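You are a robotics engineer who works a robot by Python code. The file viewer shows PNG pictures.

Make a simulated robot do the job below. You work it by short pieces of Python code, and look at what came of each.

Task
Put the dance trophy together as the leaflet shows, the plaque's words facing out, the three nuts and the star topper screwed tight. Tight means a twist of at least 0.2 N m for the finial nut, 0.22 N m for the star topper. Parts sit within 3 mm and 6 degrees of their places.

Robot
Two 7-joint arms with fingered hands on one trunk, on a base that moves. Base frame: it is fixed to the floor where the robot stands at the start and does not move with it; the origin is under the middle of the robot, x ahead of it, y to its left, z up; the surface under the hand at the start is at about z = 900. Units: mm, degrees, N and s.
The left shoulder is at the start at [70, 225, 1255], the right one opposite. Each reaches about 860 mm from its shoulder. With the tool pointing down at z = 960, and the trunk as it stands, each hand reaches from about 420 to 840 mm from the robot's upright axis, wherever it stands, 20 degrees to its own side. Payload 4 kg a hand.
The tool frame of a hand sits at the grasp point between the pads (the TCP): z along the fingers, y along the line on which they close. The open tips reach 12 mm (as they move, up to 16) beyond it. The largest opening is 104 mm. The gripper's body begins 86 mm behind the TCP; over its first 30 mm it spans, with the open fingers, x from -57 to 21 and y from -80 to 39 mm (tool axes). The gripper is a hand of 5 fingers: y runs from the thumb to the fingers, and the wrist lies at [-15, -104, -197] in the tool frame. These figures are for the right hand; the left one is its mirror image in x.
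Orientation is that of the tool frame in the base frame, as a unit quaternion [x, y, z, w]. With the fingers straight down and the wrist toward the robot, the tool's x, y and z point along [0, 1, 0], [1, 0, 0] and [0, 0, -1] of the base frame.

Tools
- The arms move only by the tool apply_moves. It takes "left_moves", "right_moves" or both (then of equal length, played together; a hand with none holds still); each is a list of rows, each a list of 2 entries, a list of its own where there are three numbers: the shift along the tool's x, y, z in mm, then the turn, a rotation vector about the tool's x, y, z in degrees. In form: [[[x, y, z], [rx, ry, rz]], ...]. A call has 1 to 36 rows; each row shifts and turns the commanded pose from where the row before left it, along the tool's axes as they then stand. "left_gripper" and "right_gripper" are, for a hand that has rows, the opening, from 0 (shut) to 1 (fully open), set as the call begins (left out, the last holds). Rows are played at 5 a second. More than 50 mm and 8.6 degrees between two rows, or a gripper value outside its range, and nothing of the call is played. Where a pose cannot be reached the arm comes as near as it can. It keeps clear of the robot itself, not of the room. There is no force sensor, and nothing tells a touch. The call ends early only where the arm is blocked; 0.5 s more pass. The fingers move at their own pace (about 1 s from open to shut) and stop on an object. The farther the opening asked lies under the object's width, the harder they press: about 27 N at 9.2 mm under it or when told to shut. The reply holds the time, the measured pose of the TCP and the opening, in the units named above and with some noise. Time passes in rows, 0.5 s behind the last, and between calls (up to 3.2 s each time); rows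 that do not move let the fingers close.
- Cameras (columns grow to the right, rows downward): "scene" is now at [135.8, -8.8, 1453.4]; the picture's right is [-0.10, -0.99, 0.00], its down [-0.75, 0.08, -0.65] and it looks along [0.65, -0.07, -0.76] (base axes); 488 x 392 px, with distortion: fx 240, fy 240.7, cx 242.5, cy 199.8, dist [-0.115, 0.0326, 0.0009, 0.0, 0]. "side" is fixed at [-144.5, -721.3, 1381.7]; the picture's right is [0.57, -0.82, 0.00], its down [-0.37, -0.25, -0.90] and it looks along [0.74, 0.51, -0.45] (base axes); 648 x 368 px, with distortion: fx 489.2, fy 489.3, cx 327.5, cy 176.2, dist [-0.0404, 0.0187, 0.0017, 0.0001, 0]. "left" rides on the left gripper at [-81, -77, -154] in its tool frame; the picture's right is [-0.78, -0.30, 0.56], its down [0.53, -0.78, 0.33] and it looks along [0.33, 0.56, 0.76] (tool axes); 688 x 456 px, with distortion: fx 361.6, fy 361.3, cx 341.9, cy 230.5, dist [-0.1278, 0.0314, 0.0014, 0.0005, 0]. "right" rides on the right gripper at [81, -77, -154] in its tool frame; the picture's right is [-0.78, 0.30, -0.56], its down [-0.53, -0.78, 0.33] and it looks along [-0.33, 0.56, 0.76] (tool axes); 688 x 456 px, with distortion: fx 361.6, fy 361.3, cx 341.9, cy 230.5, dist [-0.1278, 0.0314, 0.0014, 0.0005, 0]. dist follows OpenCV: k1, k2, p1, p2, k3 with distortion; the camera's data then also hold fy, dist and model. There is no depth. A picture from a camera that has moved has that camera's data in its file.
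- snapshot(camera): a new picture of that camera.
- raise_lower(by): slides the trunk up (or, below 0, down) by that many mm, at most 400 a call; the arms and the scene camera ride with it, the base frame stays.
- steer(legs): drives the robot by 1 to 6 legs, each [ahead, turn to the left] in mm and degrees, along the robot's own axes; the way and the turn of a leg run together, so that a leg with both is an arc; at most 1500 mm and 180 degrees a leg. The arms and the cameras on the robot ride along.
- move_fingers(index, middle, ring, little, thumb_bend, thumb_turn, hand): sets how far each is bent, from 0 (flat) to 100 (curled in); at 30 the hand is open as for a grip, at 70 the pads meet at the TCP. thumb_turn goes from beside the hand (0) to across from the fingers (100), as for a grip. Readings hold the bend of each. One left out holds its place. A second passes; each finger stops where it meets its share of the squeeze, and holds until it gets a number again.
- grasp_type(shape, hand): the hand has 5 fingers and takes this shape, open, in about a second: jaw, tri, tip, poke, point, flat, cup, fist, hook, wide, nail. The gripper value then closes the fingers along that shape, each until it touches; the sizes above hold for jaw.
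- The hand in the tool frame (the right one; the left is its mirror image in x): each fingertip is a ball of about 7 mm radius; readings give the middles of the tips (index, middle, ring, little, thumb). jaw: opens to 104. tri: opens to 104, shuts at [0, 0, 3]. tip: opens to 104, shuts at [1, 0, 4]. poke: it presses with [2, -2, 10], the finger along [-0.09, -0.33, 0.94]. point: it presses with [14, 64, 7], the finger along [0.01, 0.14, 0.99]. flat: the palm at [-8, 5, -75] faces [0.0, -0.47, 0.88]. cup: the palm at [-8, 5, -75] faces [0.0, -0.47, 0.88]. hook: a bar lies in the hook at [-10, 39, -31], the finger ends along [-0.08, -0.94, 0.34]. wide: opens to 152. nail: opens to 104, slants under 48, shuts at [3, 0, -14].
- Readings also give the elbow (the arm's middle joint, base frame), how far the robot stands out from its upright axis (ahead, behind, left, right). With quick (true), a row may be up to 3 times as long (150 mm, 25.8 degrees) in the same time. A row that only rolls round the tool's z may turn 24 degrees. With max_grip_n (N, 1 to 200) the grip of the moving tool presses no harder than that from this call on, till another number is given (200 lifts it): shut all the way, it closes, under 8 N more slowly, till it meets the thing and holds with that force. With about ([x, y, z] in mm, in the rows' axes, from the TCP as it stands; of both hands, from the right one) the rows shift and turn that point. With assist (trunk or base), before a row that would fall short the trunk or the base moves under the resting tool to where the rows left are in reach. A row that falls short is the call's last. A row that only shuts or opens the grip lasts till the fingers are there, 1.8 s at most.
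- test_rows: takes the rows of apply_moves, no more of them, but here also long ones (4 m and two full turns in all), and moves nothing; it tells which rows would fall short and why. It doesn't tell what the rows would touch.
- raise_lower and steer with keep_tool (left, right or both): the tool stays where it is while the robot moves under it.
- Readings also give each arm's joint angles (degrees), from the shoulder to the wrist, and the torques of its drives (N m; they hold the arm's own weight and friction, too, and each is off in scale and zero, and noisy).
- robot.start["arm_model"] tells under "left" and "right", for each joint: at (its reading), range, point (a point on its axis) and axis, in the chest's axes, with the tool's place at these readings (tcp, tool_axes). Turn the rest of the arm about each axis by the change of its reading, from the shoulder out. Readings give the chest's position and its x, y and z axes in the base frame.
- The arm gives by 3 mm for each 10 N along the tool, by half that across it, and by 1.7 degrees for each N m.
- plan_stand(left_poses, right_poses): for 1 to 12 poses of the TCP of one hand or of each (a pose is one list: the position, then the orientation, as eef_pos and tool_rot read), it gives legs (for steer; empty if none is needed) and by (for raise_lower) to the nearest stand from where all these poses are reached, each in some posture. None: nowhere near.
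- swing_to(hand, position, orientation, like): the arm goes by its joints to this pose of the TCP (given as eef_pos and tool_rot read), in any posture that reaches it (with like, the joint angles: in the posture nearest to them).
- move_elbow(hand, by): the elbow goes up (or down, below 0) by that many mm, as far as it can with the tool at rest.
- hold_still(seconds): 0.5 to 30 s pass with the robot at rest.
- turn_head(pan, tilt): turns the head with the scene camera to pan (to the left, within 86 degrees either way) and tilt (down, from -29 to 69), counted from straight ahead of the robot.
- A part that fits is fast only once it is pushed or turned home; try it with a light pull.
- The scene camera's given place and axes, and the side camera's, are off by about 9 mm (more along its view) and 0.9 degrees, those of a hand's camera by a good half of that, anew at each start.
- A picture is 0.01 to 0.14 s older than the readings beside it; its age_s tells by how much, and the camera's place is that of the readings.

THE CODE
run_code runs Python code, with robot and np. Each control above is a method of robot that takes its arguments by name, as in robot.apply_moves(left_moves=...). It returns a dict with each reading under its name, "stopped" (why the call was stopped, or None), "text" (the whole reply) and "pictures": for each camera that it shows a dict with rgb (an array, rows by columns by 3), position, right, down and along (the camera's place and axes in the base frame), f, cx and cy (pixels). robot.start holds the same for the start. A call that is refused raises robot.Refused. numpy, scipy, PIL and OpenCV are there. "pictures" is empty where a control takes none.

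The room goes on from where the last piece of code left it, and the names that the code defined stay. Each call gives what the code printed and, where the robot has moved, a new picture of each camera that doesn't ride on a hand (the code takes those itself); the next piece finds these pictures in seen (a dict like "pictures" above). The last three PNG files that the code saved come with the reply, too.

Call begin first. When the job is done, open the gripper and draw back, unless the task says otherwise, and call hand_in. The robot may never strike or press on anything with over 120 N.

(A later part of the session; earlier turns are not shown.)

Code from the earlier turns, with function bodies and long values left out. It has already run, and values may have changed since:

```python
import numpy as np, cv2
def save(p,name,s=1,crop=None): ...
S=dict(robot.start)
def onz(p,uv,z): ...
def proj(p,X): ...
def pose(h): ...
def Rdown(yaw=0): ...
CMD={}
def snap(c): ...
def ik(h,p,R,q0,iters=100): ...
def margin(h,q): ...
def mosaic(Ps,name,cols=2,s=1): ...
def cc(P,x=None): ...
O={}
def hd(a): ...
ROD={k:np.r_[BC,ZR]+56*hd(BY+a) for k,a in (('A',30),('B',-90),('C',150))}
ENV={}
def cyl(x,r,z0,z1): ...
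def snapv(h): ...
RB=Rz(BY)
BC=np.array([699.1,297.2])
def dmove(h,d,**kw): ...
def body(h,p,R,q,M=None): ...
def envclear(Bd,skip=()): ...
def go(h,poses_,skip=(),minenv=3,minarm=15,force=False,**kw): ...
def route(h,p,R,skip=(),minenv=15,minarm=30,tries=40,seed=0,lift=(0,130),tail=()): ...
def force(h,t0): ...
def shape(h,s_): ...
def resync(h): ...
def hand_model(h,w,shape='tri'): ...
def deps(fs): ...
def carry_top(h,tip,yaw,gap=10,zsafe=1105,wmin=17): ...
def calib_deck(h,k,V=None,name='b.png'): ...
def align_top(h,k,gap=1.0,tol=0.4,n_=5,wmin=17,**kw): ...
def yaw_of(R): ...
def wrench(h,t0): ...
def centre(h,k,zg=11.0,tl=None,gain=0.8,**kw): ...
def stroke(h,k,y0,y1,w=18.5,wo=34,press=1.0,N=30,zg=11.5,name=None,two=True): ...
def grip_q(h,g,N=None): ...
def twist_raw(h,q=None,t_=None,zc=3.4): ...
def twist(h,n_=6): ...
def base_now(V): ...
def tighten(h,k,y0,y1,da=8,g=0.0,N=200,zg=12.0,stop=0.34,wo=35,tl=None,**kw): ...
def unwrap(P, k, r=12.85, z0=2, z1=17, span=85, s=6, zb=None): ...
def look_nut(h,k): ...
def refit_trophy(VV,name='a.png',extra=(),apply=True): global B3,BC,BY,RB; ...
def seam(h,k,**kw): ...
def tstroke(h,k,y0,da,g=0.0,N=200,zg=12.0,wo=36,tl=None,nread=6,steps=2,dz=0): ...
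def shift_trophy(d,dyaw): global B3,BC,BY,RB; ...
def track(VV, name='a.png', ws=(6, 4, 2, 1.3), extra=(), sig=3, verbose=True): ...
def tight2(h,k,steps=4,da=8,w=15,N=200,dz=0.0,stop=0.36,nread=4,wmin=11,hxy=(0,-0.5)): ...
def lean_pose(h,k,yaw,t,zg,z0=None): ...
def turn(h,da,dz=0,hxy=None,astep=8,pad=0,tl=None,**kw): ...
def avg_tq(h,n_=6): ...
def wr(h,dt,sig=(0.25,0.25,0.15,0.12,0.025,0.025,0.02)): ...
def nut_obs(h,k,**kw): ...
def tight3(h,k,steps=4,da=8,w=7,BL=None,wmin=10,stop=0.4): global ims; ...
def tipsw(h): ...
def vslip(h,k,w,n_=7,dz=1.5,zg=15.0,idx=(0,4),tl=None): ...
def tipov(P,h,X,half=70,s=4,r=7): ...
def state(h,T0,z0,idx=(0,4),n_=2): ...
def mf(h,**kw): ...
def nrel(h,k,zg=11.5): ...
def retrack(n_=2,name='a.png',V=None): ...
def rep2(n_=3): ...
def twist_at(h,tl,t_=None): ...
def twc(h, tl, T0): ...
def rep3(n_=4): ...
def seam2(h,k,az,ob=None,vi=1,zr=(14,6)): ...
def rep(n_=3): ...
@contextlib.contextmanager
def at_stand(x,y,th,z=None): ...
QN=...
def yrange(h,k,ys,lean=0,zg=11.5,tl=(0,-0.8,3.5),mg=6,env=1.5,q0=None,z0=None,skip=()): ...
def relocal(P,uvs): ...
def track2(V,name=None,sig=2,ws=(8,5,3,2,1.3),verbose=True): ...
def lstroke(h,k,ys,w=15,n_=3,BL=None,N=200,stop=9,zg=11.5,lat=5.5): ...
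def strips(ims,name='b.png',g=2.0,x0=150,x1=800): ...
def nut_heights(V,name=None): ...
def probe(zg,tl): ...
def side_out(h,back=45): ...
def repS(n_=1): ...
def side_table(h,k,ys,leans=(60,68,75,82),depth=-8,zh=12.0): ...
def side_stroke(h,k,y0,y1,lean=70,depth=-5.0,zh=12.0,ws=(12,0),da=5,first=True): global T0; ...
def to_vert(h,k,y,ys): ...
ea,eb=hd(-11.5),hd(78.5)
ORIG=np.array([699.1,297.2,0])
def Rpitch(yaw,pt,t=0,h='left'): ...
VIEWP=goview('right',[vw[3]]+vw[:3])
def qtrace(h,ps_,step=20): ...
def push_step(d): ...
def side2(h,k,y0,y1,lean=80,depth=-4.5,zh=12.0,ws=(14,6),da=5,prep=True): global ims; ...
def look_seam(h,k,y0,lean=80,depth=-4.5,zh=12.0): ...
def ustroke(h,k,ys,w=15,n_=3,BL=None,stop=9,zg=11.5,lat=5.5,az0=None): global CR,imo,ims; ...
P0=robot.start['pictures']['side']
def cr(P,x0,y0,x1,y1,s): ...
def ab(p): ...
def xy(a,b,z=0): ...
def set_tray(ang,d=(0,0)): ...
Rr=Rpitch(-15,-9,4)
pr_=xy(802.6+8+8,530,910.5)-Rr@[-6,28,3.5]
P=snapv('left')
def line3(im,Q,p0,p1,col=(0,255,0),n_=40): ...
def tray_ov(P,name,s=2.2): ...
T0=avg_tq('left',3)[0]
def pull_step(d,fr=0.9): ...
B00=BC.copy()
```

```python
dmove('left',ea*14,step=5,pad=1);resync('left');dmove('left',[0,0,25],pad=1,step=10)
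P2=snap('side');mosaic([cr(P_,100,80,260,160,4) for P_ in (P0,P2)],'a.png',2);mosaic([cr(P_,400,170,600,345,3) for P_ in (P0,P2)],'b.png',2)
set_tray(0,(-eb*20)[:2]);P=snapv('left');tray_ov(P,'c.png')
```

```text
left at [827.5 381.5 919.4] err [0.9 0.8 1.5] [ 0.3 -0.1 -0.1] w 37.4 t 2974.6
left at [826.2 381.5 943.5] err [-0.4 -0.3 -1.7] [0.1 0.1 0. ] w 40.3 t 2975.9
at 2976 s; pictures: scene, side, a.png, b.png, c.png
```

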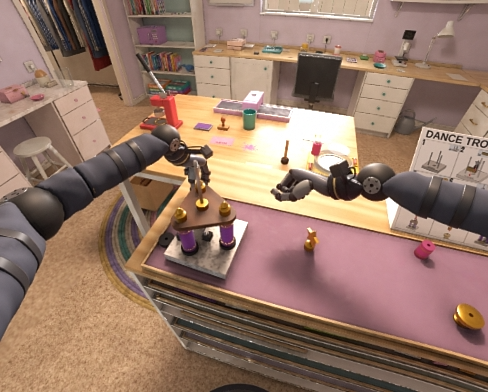

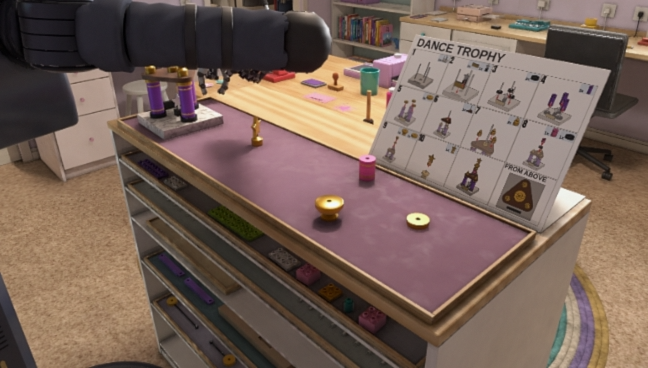

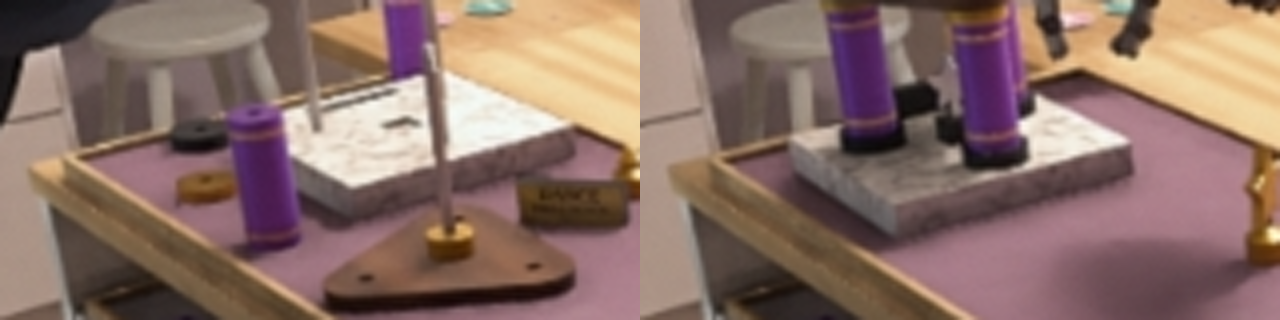

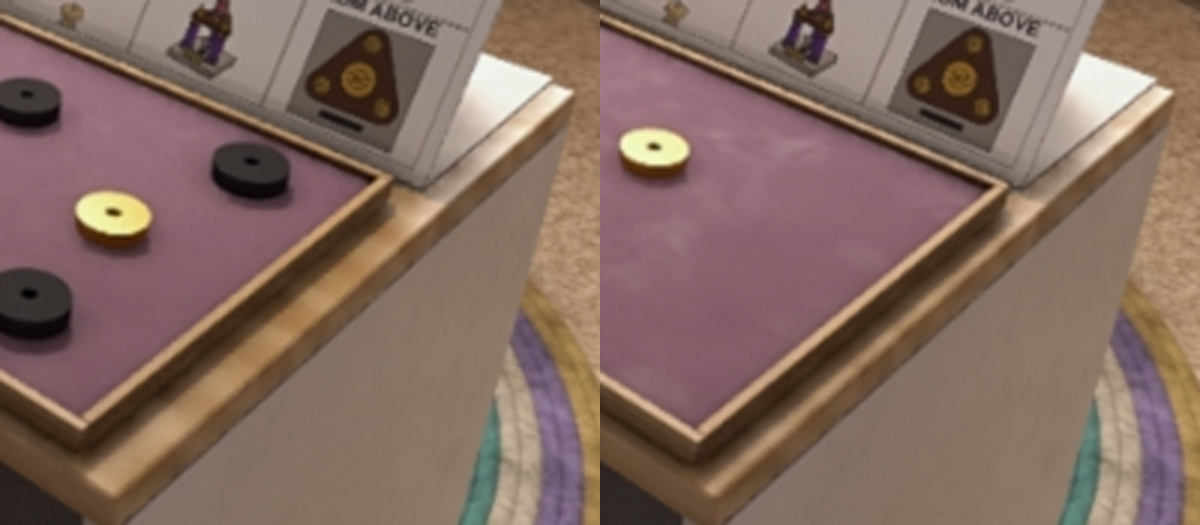

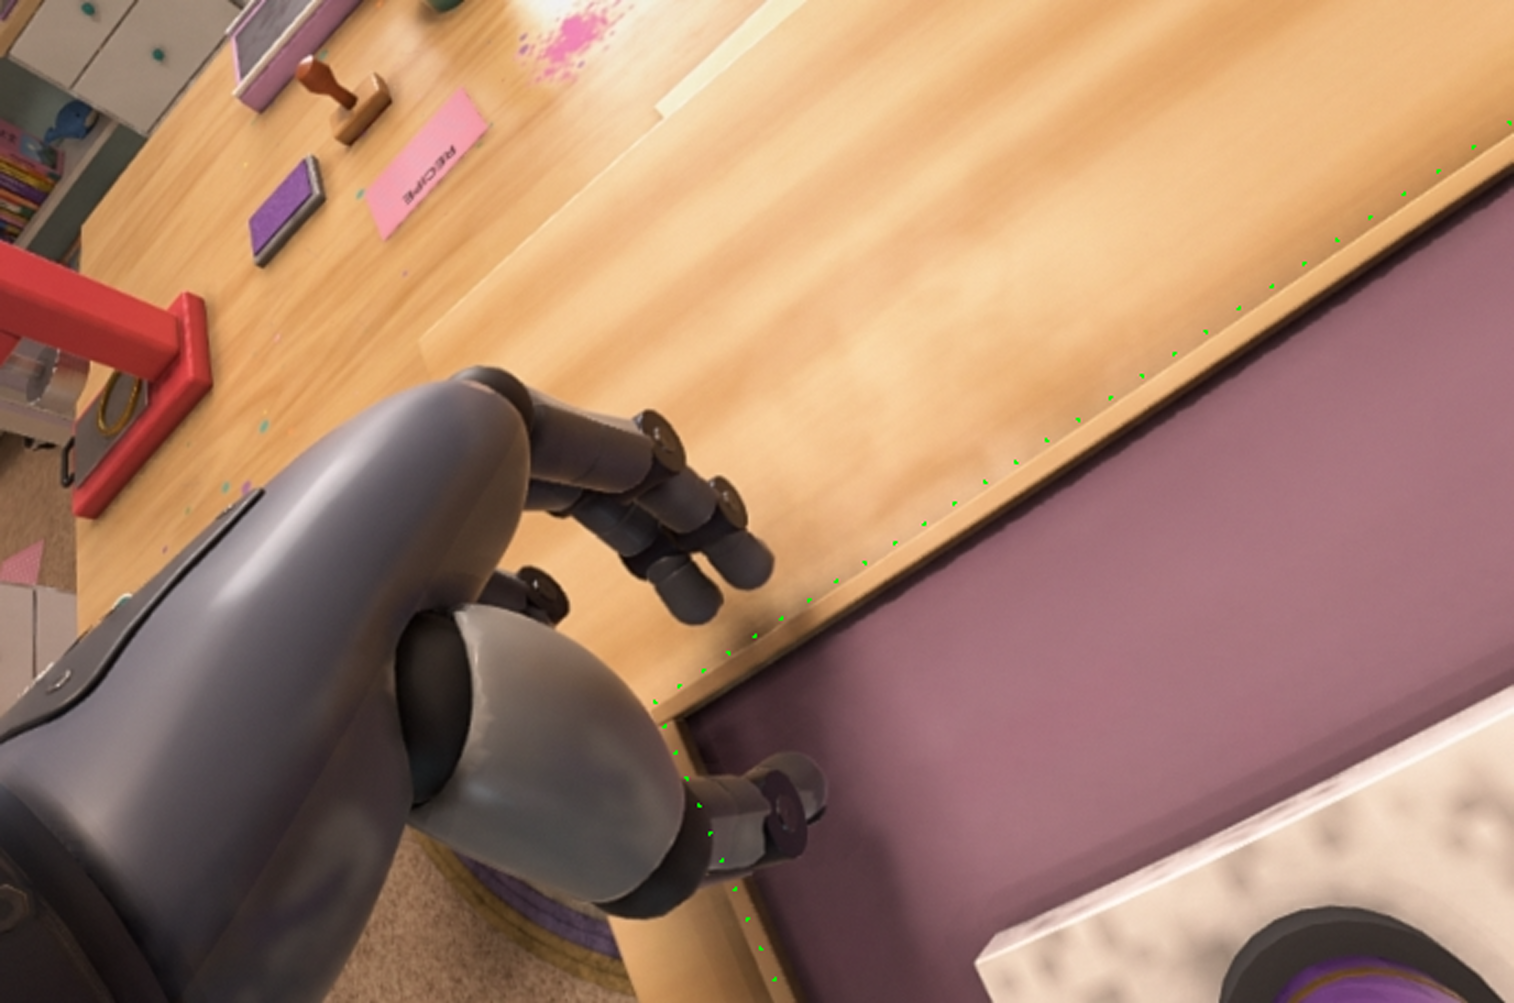

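```python
set_tray(0,(-eb*17-ea*2.5)[:2]);AR=745.5
Mj=hand_model('left',24,'tri');sh=(ea*48)[:2]
for b in (545,):
  for yaw in (-15,-30,-45):
    for pt in (-14,-20):
      for t in (5,15):
        R=Rpitch(yaw,pt,t);tips=np.array([[-9,19.5,3.7],[10,19.5,4.4],[0,-19.5,3.4]])@R.T;p=xy(AR+7-(tips[:2]@ea).min(),b,908.5-tips[:2,2].min());q,ok=ik('left',p,R,S['left_joint angles'],60)
        Bd=body('left',p,R,q,Mj);e0=envclear(Bd,('table','mat','rimL'));shift_trophy(sh,0);e1=envclear(Bd,('table','mat','rimL'));shift_trophy(-sh,0)
        print(b,yaw,pt,t,ok,round(margin('left',q).min()),round(e0[0]),round(e1[0]),e1[1],'tips z',(tips+p)[:,2],'a',(tips+p)@ea)
Mr=hand_model('right',0,'tri');cp=np.r_[BC,0]+RB@[-85,0,0];cp[2]=926
for yaw in (-14,0,15,30):
  for pt in (22,30):
    R=Rpitch(yaw,pt,0,'right');pp=cp-ea*8-R@[0,7,4];q,ok=ik('right',pp,R,S['right_joint angles'],80);q2,ok2=ik('right',pp+ea*55,R,q,60)
    print(yaw,pt,ok,ok2,round(margin('right',q).min()),q,envclear(body('right',pp,R,q,Mr),('base','mat')))
```

```text
545 -15 -14 5 True 48 46 6 nA tips z [910.8 908.5 919.7] a [752.5 753.1 715.2]
545 -15 -14 15 True 46 47 12 base tips z [913.9 908.5 921.4] a [752.7 752.5 715. ]
545 -15 -20 5 True 39 50 13 base tips z [910.7 908.5 923.6] a [752.5 752.8 716.3]
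545 -15 -20 15 True 34 51 13 base tips z [913.8 908.5 925.2] a [753.3 752.5 716.6]
545 -30 -14 5 True 42 37 4 nA tips z [910.8 908.5 919.7] a [752.5 757.9 719.4]
545 -30 -14 15 True 31 55 19 base tips z [913.9 908.5 921.4] a [752.5 757.  718.9]
545 -30 -20 5 True 30 55 16 nA tips z [910.7 908.5 923.6] a [752.5 757.7 720.4]
545 -30 -20 15 False 5 57 19 base tips z [913.8 908.5 925.2] a [752.5 756.5 719.9]
545 -45 -14 5 True 29 38 16 nA tips z [910.8 908.5 919.7] a [752.5 762.4 725.8]
545 -45 -14 15 False 0 64 26 base tips z [913.9 908.5 921.4] a [752.5 761.4 725.4]
545 -45 -20 5 False 5 49 16 nA tips z [910.7 908.5 923.6] a [752.5 762.2 726.8]
545 -45 -20 15 False 0 62 27 base tips z [913.8 908.5 925.2] a [752.5 760.9 726.2]
-14 22 True True 0 [  71.5  -18.7 -111.6   91.8   25.8 -114.6  126. ] (1.7410432776660443, 'rimL')
-14 30 True True 1 [  35.6  -13.8  -89.5   89.5  -33.4 -114.4   87.8] (-1.2494525774447762, 'rimL')
0 22 True True 6 [  57.7   -7.5 -101.6  101.3    0.3 -109.3  101.9] (2.002879849812002, 'rimL')
0 30 True True 5 [  51.1   -7.3 -102.2  100.   -14.9 -110.3   97.5] (-1.1061466159722508, 'rimL')
15 22 True True 19 [  57.7    0.8 -101.   108.9   -3.   -96.1   92.7] (2.838849272221797, 'rimL')
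15 30 True True 20 [  49.7    2.1 -100.2  108.5  -18.8  -95.3   88.8] (-0.17439725981718723, 'rimL')
30 22 True True 30 [ 57.6   9.1 -99.  113.6  -3.1 -79.5  82.7] (4.6839977369090615, 'rimL')
30 30 True True 30 [ 48.1  11.4 -96.3 113.7 -18.6 -76.6  79.8] (1.5273293061520885, 'rimL')
at 2976 s; pictures: none, as the robot has not moved
```

```python
resync('right');go('right',[(CMD['right'][0]+[-40,-30,40],CMD['right'][1])],pad=1);shape('right','tri');grip_q('right',0,200);grip_q('right',0,200);print(S['right_fingertips'])
resync('right');resync('left')
Rp_=Rpitch(14,23,0,'right');cp=np.r_[BC,0]+RB@[-85,0,0];cp[2]=927;pp=cp-ea*8-Rp_@[-8,7,4];pre=pp-ea*4
ps_=route('right',pre+[-4,-3,28],Rp_,minenv=10,tail=[(pre,Rp_),(pp+ea*55,Rp_)]);go('right',ps_,pad=1,step=25);resync('right');resync('left')
grip_q('left',24/104,200)
Rb=Rpitch(-20,-16,13);tips=np.array([[-9,19.5,3.7],[10,19.5,4.4],[0,-19.5,3.4]])@Rb.T;pb=xy(AR+7-(tips[:2]@ea).min(),540,909-tips[:2,2].min())
go('left',[(pb+ea*7+[0,0,22],Rb),(pb+ea*7,Rb)],pad=1,step=10,minenv=0.3)
V=[snapv('right'),snapv('left')];track(V,name='a.png',sig=2,verbose=False);print(tipsw('left')[[0,1,4]]@ea,tipsw('left')[[0,1,4],2])
```

```text
path (81.5, 'top') 174 right at [ 645.7  120.6 1077.4] err [ 0.4 -0.3 -2.5] [ 0.1 -0.2 -0.1] w 96.1 t 2977.1
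[[8.4, 41.9, 4.1], [-7.7, 4.5, 4.1], [-25.0, -7.2, -54.7], [-35.6, -7.7, -61.9], [1.4, -4.7, 3.3]]
path (12.7, 'pC') 98 right at [540.5 347.  955.7] err [ 1.1 -1.6 -0.2] [-0.2 -0.  -0.1] w 0.1 t 2989.6
path (2.1, 'table') 91 left at [836.4 382.7 920.3] err [ 0.8  1.6 -0.4] [-0.1  0.3 -0.3] w 21.6 t 2993.0
trophy at [647.3 322.9] -14.07 deck rel [-0.2 -1. ]
[759.2 760.3 722.7] [913.5 909.9 923.7]
at 2993 s; pictures: scene, side, a.png
```

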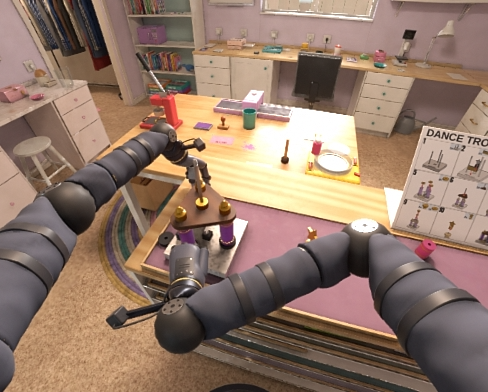

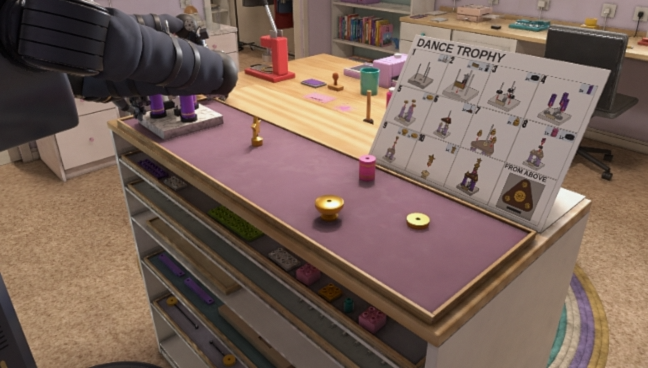

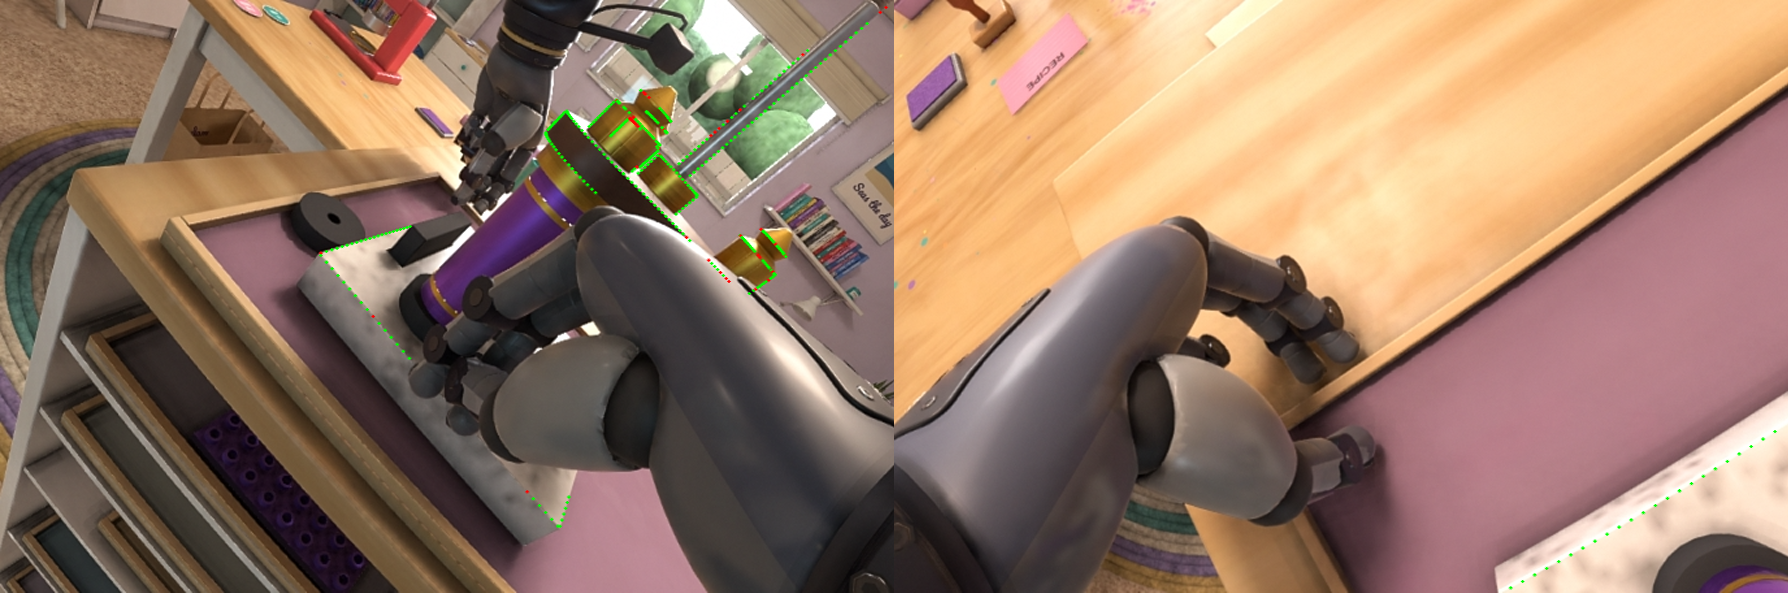

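```python
print(S['right_fingertips'],S['right_bend'])
TL=avg_tq('left',3)[0];dmove('left',-ea*13,step=4,pad=1);print('left F',force('left',TL),tipsw('left')[[0,1,4]]@ea)
resync('right');go('right',[(pre,Rp_)],pad=1,step=8,minenv=0);T0=avg_tq('right',3)[0]
def push2(d,fr=0.8):
    b0=BC.copy();dmove('right',d,step=4,verbose=False)
    shift_trophy(d[:2]*fr,0);V=[snapv('right'),snapv('left')];track(V,name='a.png',sig=3,verbose=False,ws=(8,6,4,2,1.3))
    ft=tipsw('right')[[0,1,4]];F=force('right',T0);FL=force('left',TL);print('  moved',ab(np.r_[BC-b0,0]),'F',F,'FL',FL,'tips a',((ft-np.r_[BC,0])@RB)[:,0],'left tips',tipsw('left')[[0,1]]@ea,'clr',envclear(body('right',*pose('right'),S['right_joint angles']),('base','mat','rimL')));return np.linalg.norm(F)
push2(ea*7,0.1);push2(ea*6,0.1);push2(ea*6,0.2)
```

```text
[[9.0, 1.0, 2.2], [-9.6, -5.8, -2.2], [-24.8, -5.1, -66.3], [-37.0, -5.0, -69.4], [0.9, 10.3, -1.8]] [72.0, 75.0, 100.0, 100.0, 72.0, 100.0]
left at [827.8 383.2 920.4] err [ 5.  -0.5 -0.3] [-0.3 -0.2 -0.1] w 25.8 t 2995.5
left F [-9.7  1.2 -1.3] [754.4 755.4 714.1]
NOT MOVED {'ik': True, 'env': (-3.5, 'rimL'), 'arm': 102, 'mg': 16, 'q': array([  65.1,   -3.7, -107.4,  108.2,    3. ,  -98.8,  102. ])} every row is in reach
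Traceback (most recent call last):
  File "code339", line 3, in <module>
    resync('right');go('right',[(pre,Rp_)],pad=1,step=8,minenv=0);T0=avg_tq('right',3)[0]
                    ~~^^^^^^^^^^^^^^^^^^^^^^^^^^^^^^^^^^^^^^^^^^^
  File "code37", line 38, in go
    print('NOT MOVED',pc,t);raise RuntimeError('path')
                            ^^^^^^^^^^^^^^^^^^^^^^^^^^
RuntimeError: path
at 2995 s; pictures: scene, side
```

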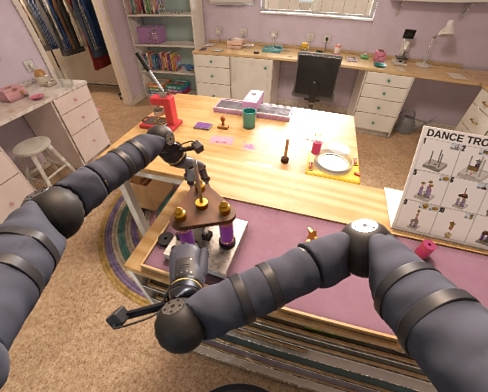

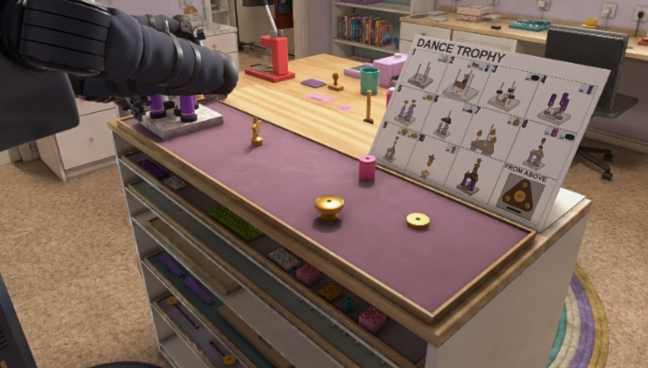

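```python
cp[2]=928.5;pp=cp-ea*7.5-Rp_@[0.9,10.3,-1.8];pre=pp-ea*3
resync('right');T0=avg_tq('right',3)[0];go('right',[(pre+[0,0,14],Rp_),(pre,Rp_)],pad=1,step=6,force=True);print(force('right',T0),tipsw('right')[[0,1,4]]@ea,tipsw('right')[[0,1,4],2])
def push2(d,fr=0.8):
    b0=BC.copy();dmove('right',d,step=4,verbose=False)
    shift_trophy(d[:2]*fr,0);V=[snapv('right'),snapv('left')];track(V,name='a.png',sig=3,verbose=False,ws=(8,6,4,2,1.3))
    ft=tipsw('right')[[0,1,4]];F=force('right',T0);FL=force('left',TL);print('  moved',ab(np.r_[BC-b0,0]),'F',F,'FL',FL,'tips a',((ft-np.r_[BC,0])@RB)[:,0],'z',ft[2,2].round(1),'left tips',tipsw('left')[[0,1]]@ea,'clr',envclear(body('right',*pose('right'),S['right_joint angles']),('base','mat','rimL')));return np.linalg.norm(F)
push2(ea*7,0.1);push2(ea*6,0.1);push2(ea*6,0.2)
```

```text
path (-1.9, 'base') 100 right at [545.  342.7 922.2] err [-1.2  0.3 -0.6] [-0.2  0.5  0.4] w 0.1 t 3000.0
[-0.6 -0.6  0.9] [459.  459.7 477.8] [921.7 923.  934.3]
trophy at [645.2 322.4] -14.62 deck rel [ 1.9 -0.8]
  moved [-2. -1.] F [ 7.  -1.6 -1. ] FL [-15.5   3.    2.5] tips a [-104.1 -104.3  -90.8] z 936.2 left tips [751.6 752.7] clr (10.25234743896658, 'table')
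trophy at [645.2 322.1] -14.2 deck rel [ 1.3 -1.1]
  moved [ 0.1 -0.3] F [14.8 -1.9 -1.5] FL [-19.5   3.8   4.5] tips a [-103.9 -105.2  -91.4] z 937.5 left tips [752.1 752.2] clr (12.592278516173792, 'table')
trophy at [646.6 321.9] -14.2 deck rel [ 0.9 -1.1]
  moved [1.4 0.1] F [17.6 -4.3 -6. ] FL [-20.5   3.5   4.9] tips a [-104.1 -100.9  -91.6] z 936.6 left tips [750.4 751.6] clr (14.82356914769116, 'pC')
at 3006 s; pictures: scene, side, a.png
```

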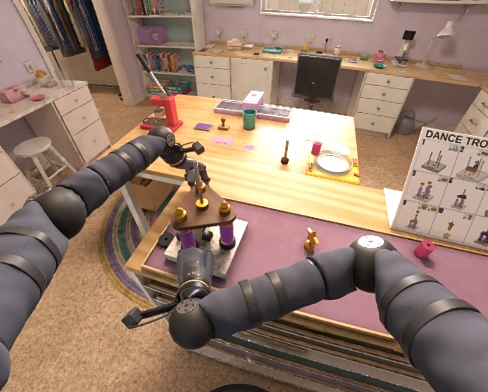

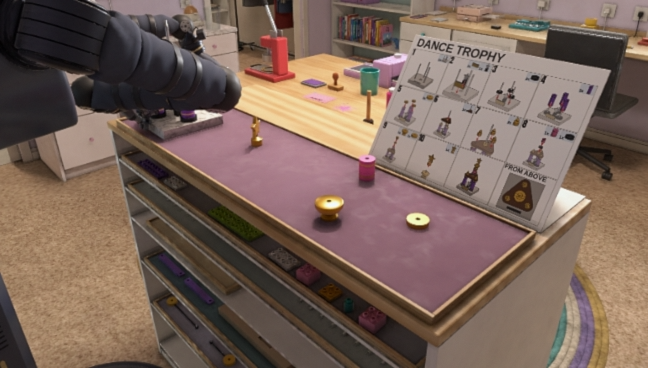

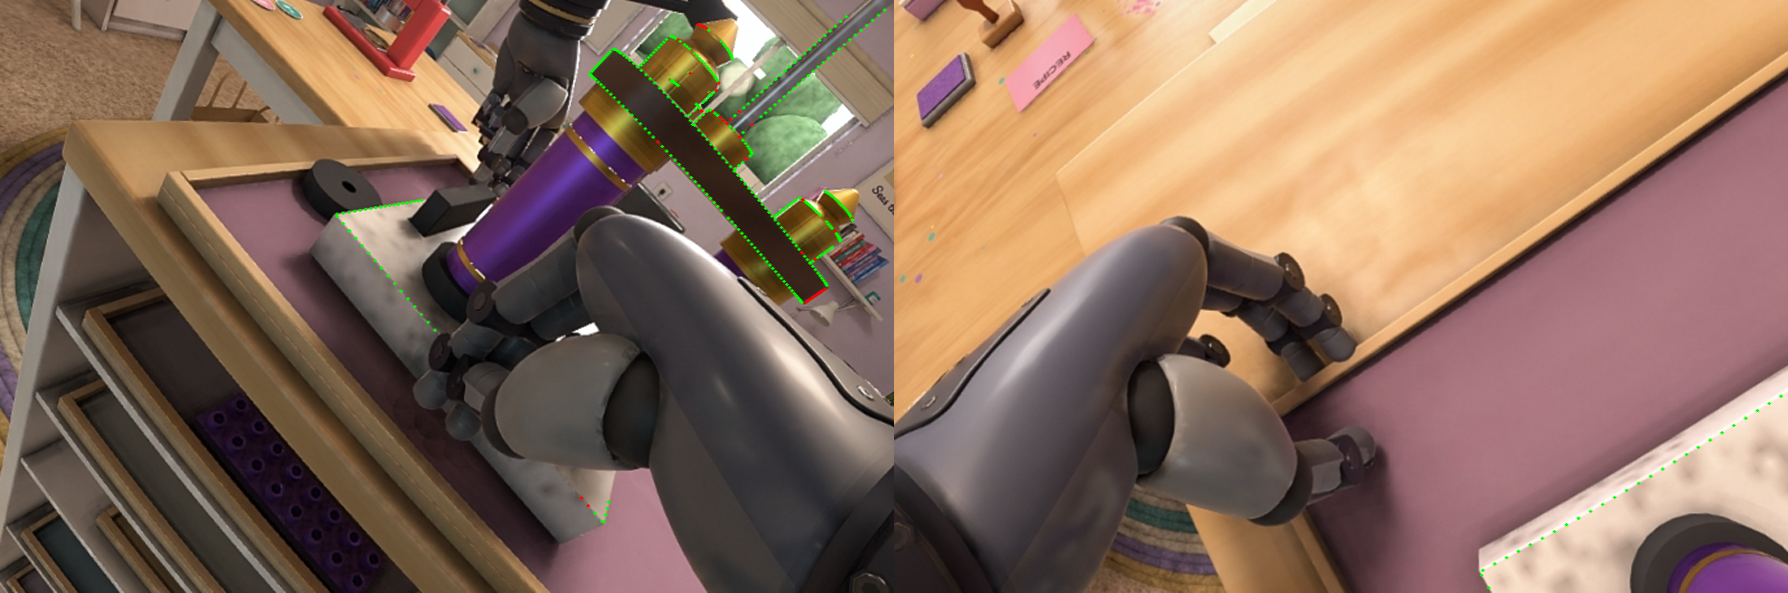

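```python
dmove('left',ea*4,step=4,verbose=False)
dmove('right',-ea*17,step=5,pad=1);dmove('right',[0,0,-4.5],pad=1);print(force('right',T0),S['right_fingertips'],tipsw('right')[[0,1,4]]@ea,tipsw('right')[[0,1,4],2],force('left',TL))
for d,fr in ((8,0),(7,0.1),(6,0.2),(5,0.4)): push2(ea*d,fr)
```

```text
right at [546.7 342.  922.5] err [-1.5 -0.  -0.3] [-0.2  0.2  0.3] w 0.1 t 3007.8
right at [546.4 342.1 918. ] err [-1.8  0.1 -0.3] [-0.4  0.2  0.3] w 0.1 t 3009.4
[ 0.6 -0.7 -0.3] [[7.1, -1.6, 0.5], [-9.2, -8.6, -2.2], [-24.9, -4.4, -64.2], [-36.4, -6.3, -68.6], [0.1, 15.1, -5.6]] [463.  463.3 477.7] [916.9 916.8 929. ] [-6.3  1.6 -0.7]
trophy at [646.5 322. ] -14.56 deck rel [ 0.7 -0.9]
  moved [-0.1  0.1] F [10.5 -3.6  2.4] FL [-7.3  2.1  0.6] tips a [-107.9 -108.   -91.1] z 927.8 left tips [753.1 755. ] clr (2.6272638541372544, 'table')
trophy at [651.9 321.4] -13.97 deck rel [ 0.6 -0.9]
  moved [5.4 0.4] F [12.  -3.6  2.1] FL [-8.6  1.8  0.2] tips a [-107.4 -108.4  -90.5] z 928.2 left tips [753.5 754.4] clr (2.978846050105176, 'table')
trophy at [658.2 319.5] -14.13 deck rel [ 0.3 -0.8]
  moved [ 6.6 -0.5] F [11.7 -3.6  1.8] FL [-9.6  2.   0.1] tips a [-108.  -109.   -91.2] z 929.1 left tips [753.8 752.9] clr (3.9047297634817824, 'table')
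trophy at [663.4 318.5] -14.4 deck rel [ 1.3 -1. ]
  moved [5.3 0. ] F [10.9 -3.5  2.6] FL [-10.7   2.2   1.1] tips a [-106.7 -107.6  -89.8] z 927.9 left tips [752.  753.3] clr (2.720814242597271, 'table')
at 3013 s; pictures: scene, side, a.png
```

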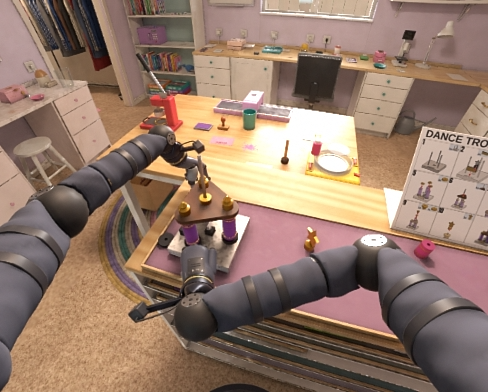

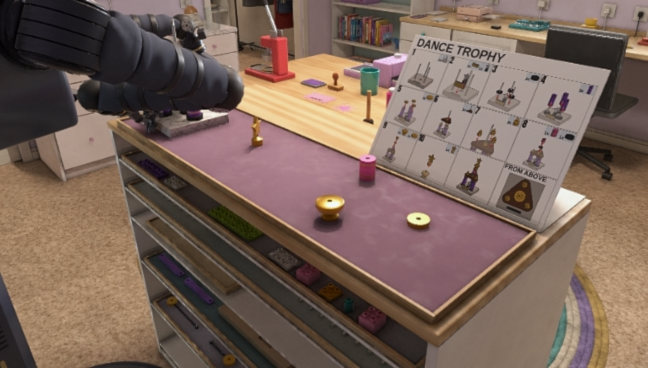

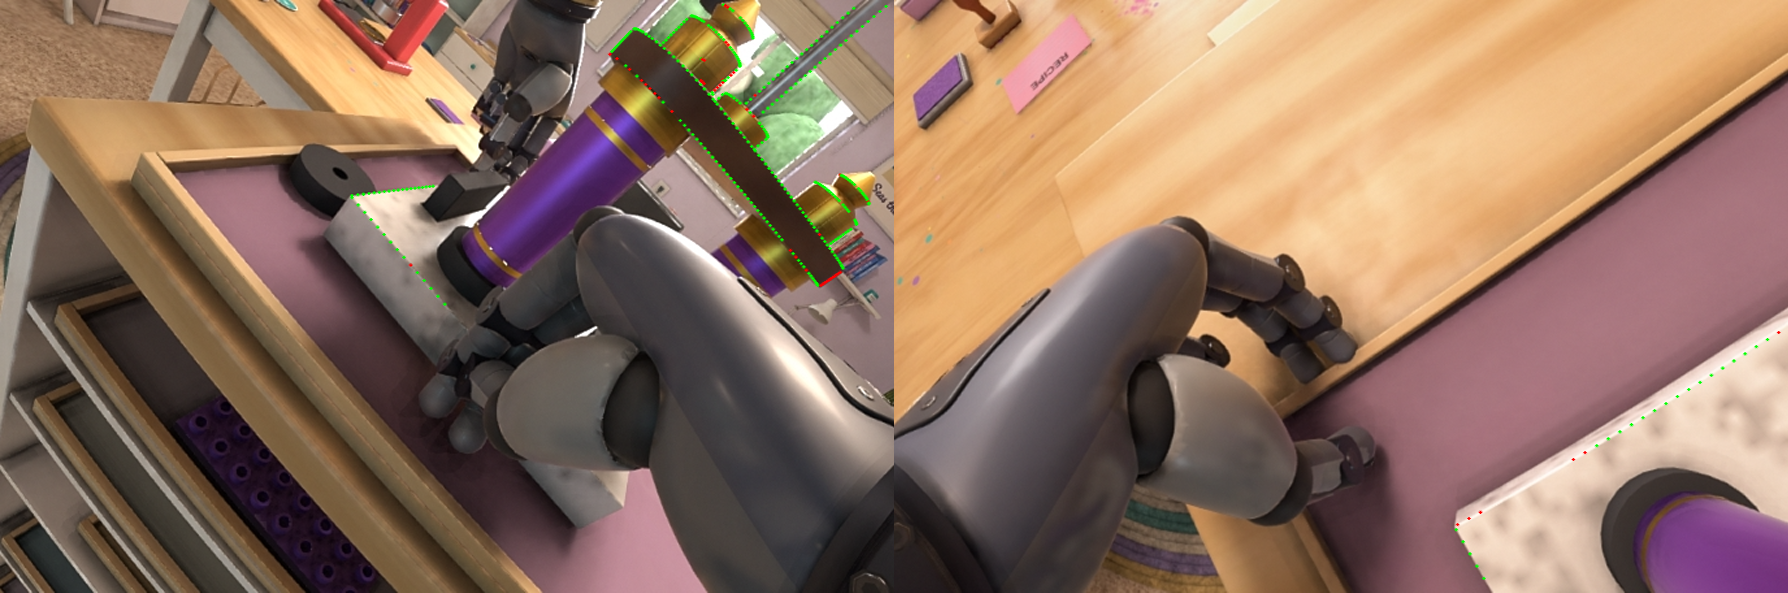

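```python
for i in range(5):
    rem=617-BC@ea[:2]
    if rem<2: break
    F=push2(ea*min(7.5,rem),0.95);ec=envclear(body('left',*pose('left'),S['left_joint angles']),('table','mat','rimL'));print('   ',ec)
    if F>25 or ec[0]<6: break
dmove('right',-ea*18,step=6,pad=1);resync('right');dmove('right',-ea*8+[0,0,35],step=10,pad=1)
resync('left');dmove('left',ea*14,step=5,pad=1);resync('left');dmove('left',ea*5+eb*15+[0,0,40],pad=1,step=10)
V=[snapv('right'),snapv('left')];track(V,name='a.png',sig=2,verbose=False);print(ORIG[:2]-BC)
```

```text
trophy at [671.6 316.3] -14.55 deck rel [ 0.9 -0.9]
  moved [ 8.5 -0.5] F [10.9 -4.2  2.4] FL [-11.    2.5   1.1] tips a [-107.3 -108.2  -90.5] z 929.3 left tips [752.2 753.6] clr (4.120814242597248, 'table')
    (27.715790885575622, 'base')
trophy at [680.6 314.4] -14.27 deck rel [-1.  -0.7]
  moved [ 9.2 -0.1] F [11.  -3.2  2.2] FL [-11.2   1.9   0.4] tips a [-112.4 -111.5  -92.2] z 928.0 left tips [751.8 753.6] clr (2.1727776828101923, 'table')
    (20.945729477125003, 'base')
trophy at [687.5 313.2] -14.48 deck rel [-0.3 -0.8]
  moved [7.  0.2] F [10.4 -3.7  2.9] FL [-11.2   2.3   0.4] tips a [-112.4 -110.   -90.5] z 929.1 left tips [752.  753.5] clr (2.7106667519772145, 'table')
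    (16.12369023084048, 'base')
trophy at [694.5 311.9] -14.65 deck rel [-0.8 -0.4]
  moved [7.2 0.1] F [10.7 -3.2  4.2] FL [-10.2   2.8   0.6] tips a [-114.  -111.6  -91.8] z 929.0 left tips [752.4 753.2] clr (1.2466460457180801, 'table')
    (11.993009307613502, 'base')
right at [581.8 334.2 917.3] err [-2.  -0.6 -1. ] [0.  0.1 0.2] w 0.1 t 3017.4
right at [573.9 336.7 953.5] err [-1.1 -0.  -0.4] [-0.1 -0.1  0. ] w 0.1 t 3018.7
left at [840.8 380.9 918.4] err [-2.8  1.3 -3.4] [ 0.3  0.4 -0.3] w 22.8 t 3020.0
left at [847.6 394.8 958.7] err [ 0.1 -0.6 -0.9] [ 0.   0.  -0.1] w 22.8 t 3021.4
trophy at [695.3 311.4] -14.53 deck rel [-1.8 -0.1]
[  3.8 -14.2]
at 3021 s; pictures: scene, side, a.png
```

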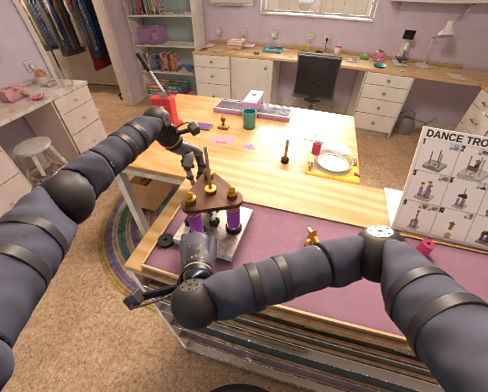

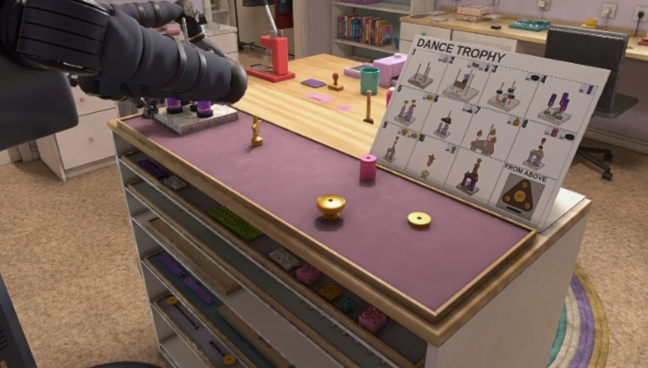

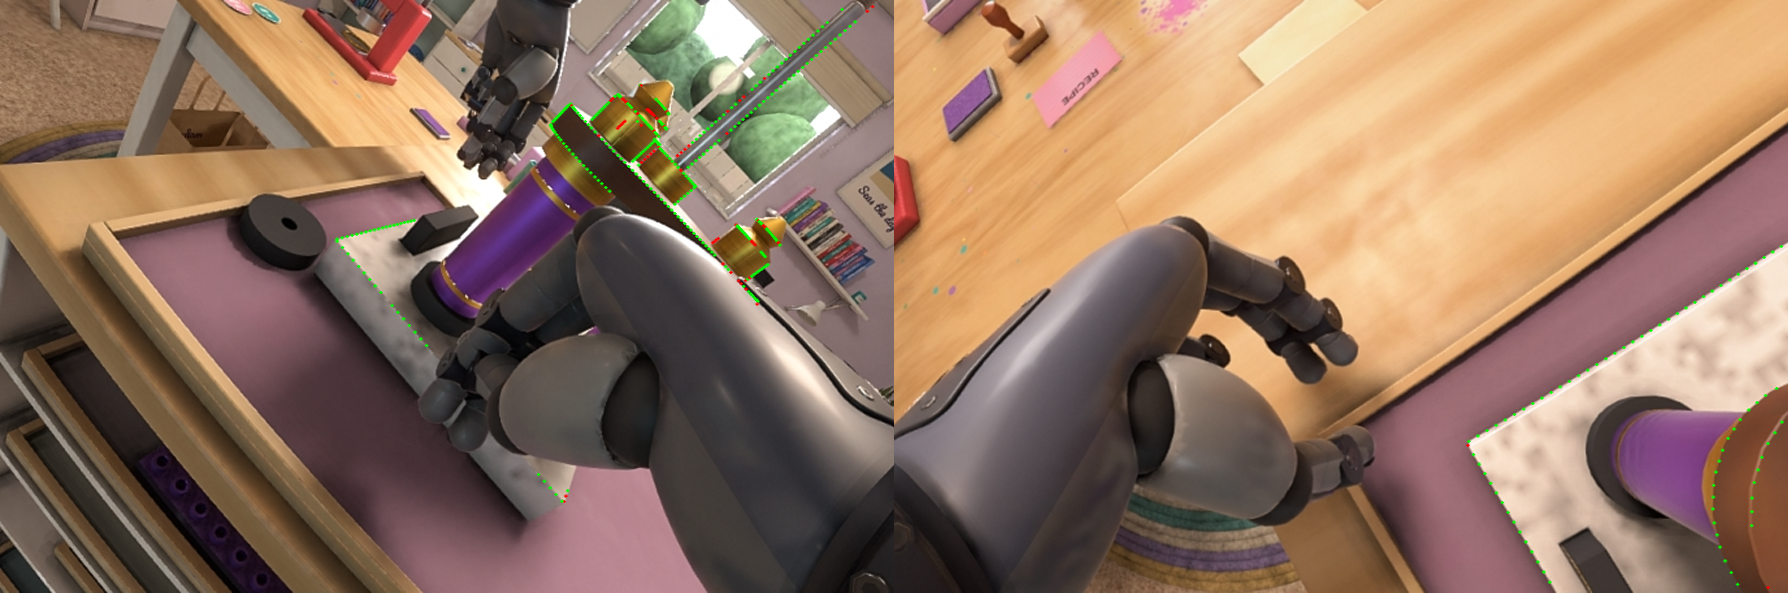

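```python
Q=cc(V[0]);O['kL']=onz(Q,(290/1.3,224/1.3),920);ENV['kL']=[cyl(O['kL'],22,908,920)];print(O['kL'],ab(O['kL']))
resync('right');R0=CMD['right'][1]
go('right',[(np.array([555,290,1000.]),R0),(np.array([570,170,1100.]),Rpitch(25,20,15,'right'))],pad=1)
grip_q('right',0.5,200);resync('left');go('left',[(np.array([820,480,1020.]),Rdown(-20)),(np.array([700,500,1060.]),Rdown(-20))],pad=1)
resync('right');resync('left')
for z in (1257,1340,1400):
  with at_stand(138.5,197.8,0.6,z):
    for h_,yw in (('left',-15),('left',-40),('right',20),('right',50)):
        out=[]
        for p_ in (ROD['D']+[0,0,25],ROD['D']-[0,0,65]):
            q,ok=ik(h_,p_,Rdown(yw),QN[h_],80);out.append((ok,round(margin(h_,q).min()),round(q[5])))
        print(z,h_,yw,out)
```

```text
[638.1 438.7 920. ] [537.8 557.1]
path (40.4, 'base') 91 right at [ 571.2  169.9 1099. ] err [ 1.2 -0.1 -1. ] [-0.1  0.1  0.1] w 0.1 t 3024.4
path (37.2, 'mat') 234 left at [ 700.8  500.4 1057.5] err [ 0.8  0.4 -2.5] [-0.2  0.   0.2] w 22.8 t 3029.8
1257 left -15 [(True, 36, -79), (True, 34, -71)]
1257 left -40 [(True, 44, -71), (True, 39, -61)]
1257 right 20 [(True, 29, -77), (True, 30, -72)]
1257 right 50 [(True, 33, -66), (True, 35, -58)]
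1340 left -15 [(True, 34, -72), (True, 33, -64)]
1340 left -40 [(True, 39, -62), (True, 38, -51)]
1340 right 20 [(True, 30, -72), (True, 29, -67)]
1340 right 50 [(True, 35, -58), (True, 35, -50)]
1400 left -15 [(True, 33, -67), (True, 35, -59)]
1400 left -40 [(True, 38, -55), (True, 40, -44)]
1400 right 20 [(True, 30, -69), (True, 28, -63)]
1400 right 50 [(True, 35, -53), (True, 34, -44)]
at 3030 s; pictures: scene, side
```

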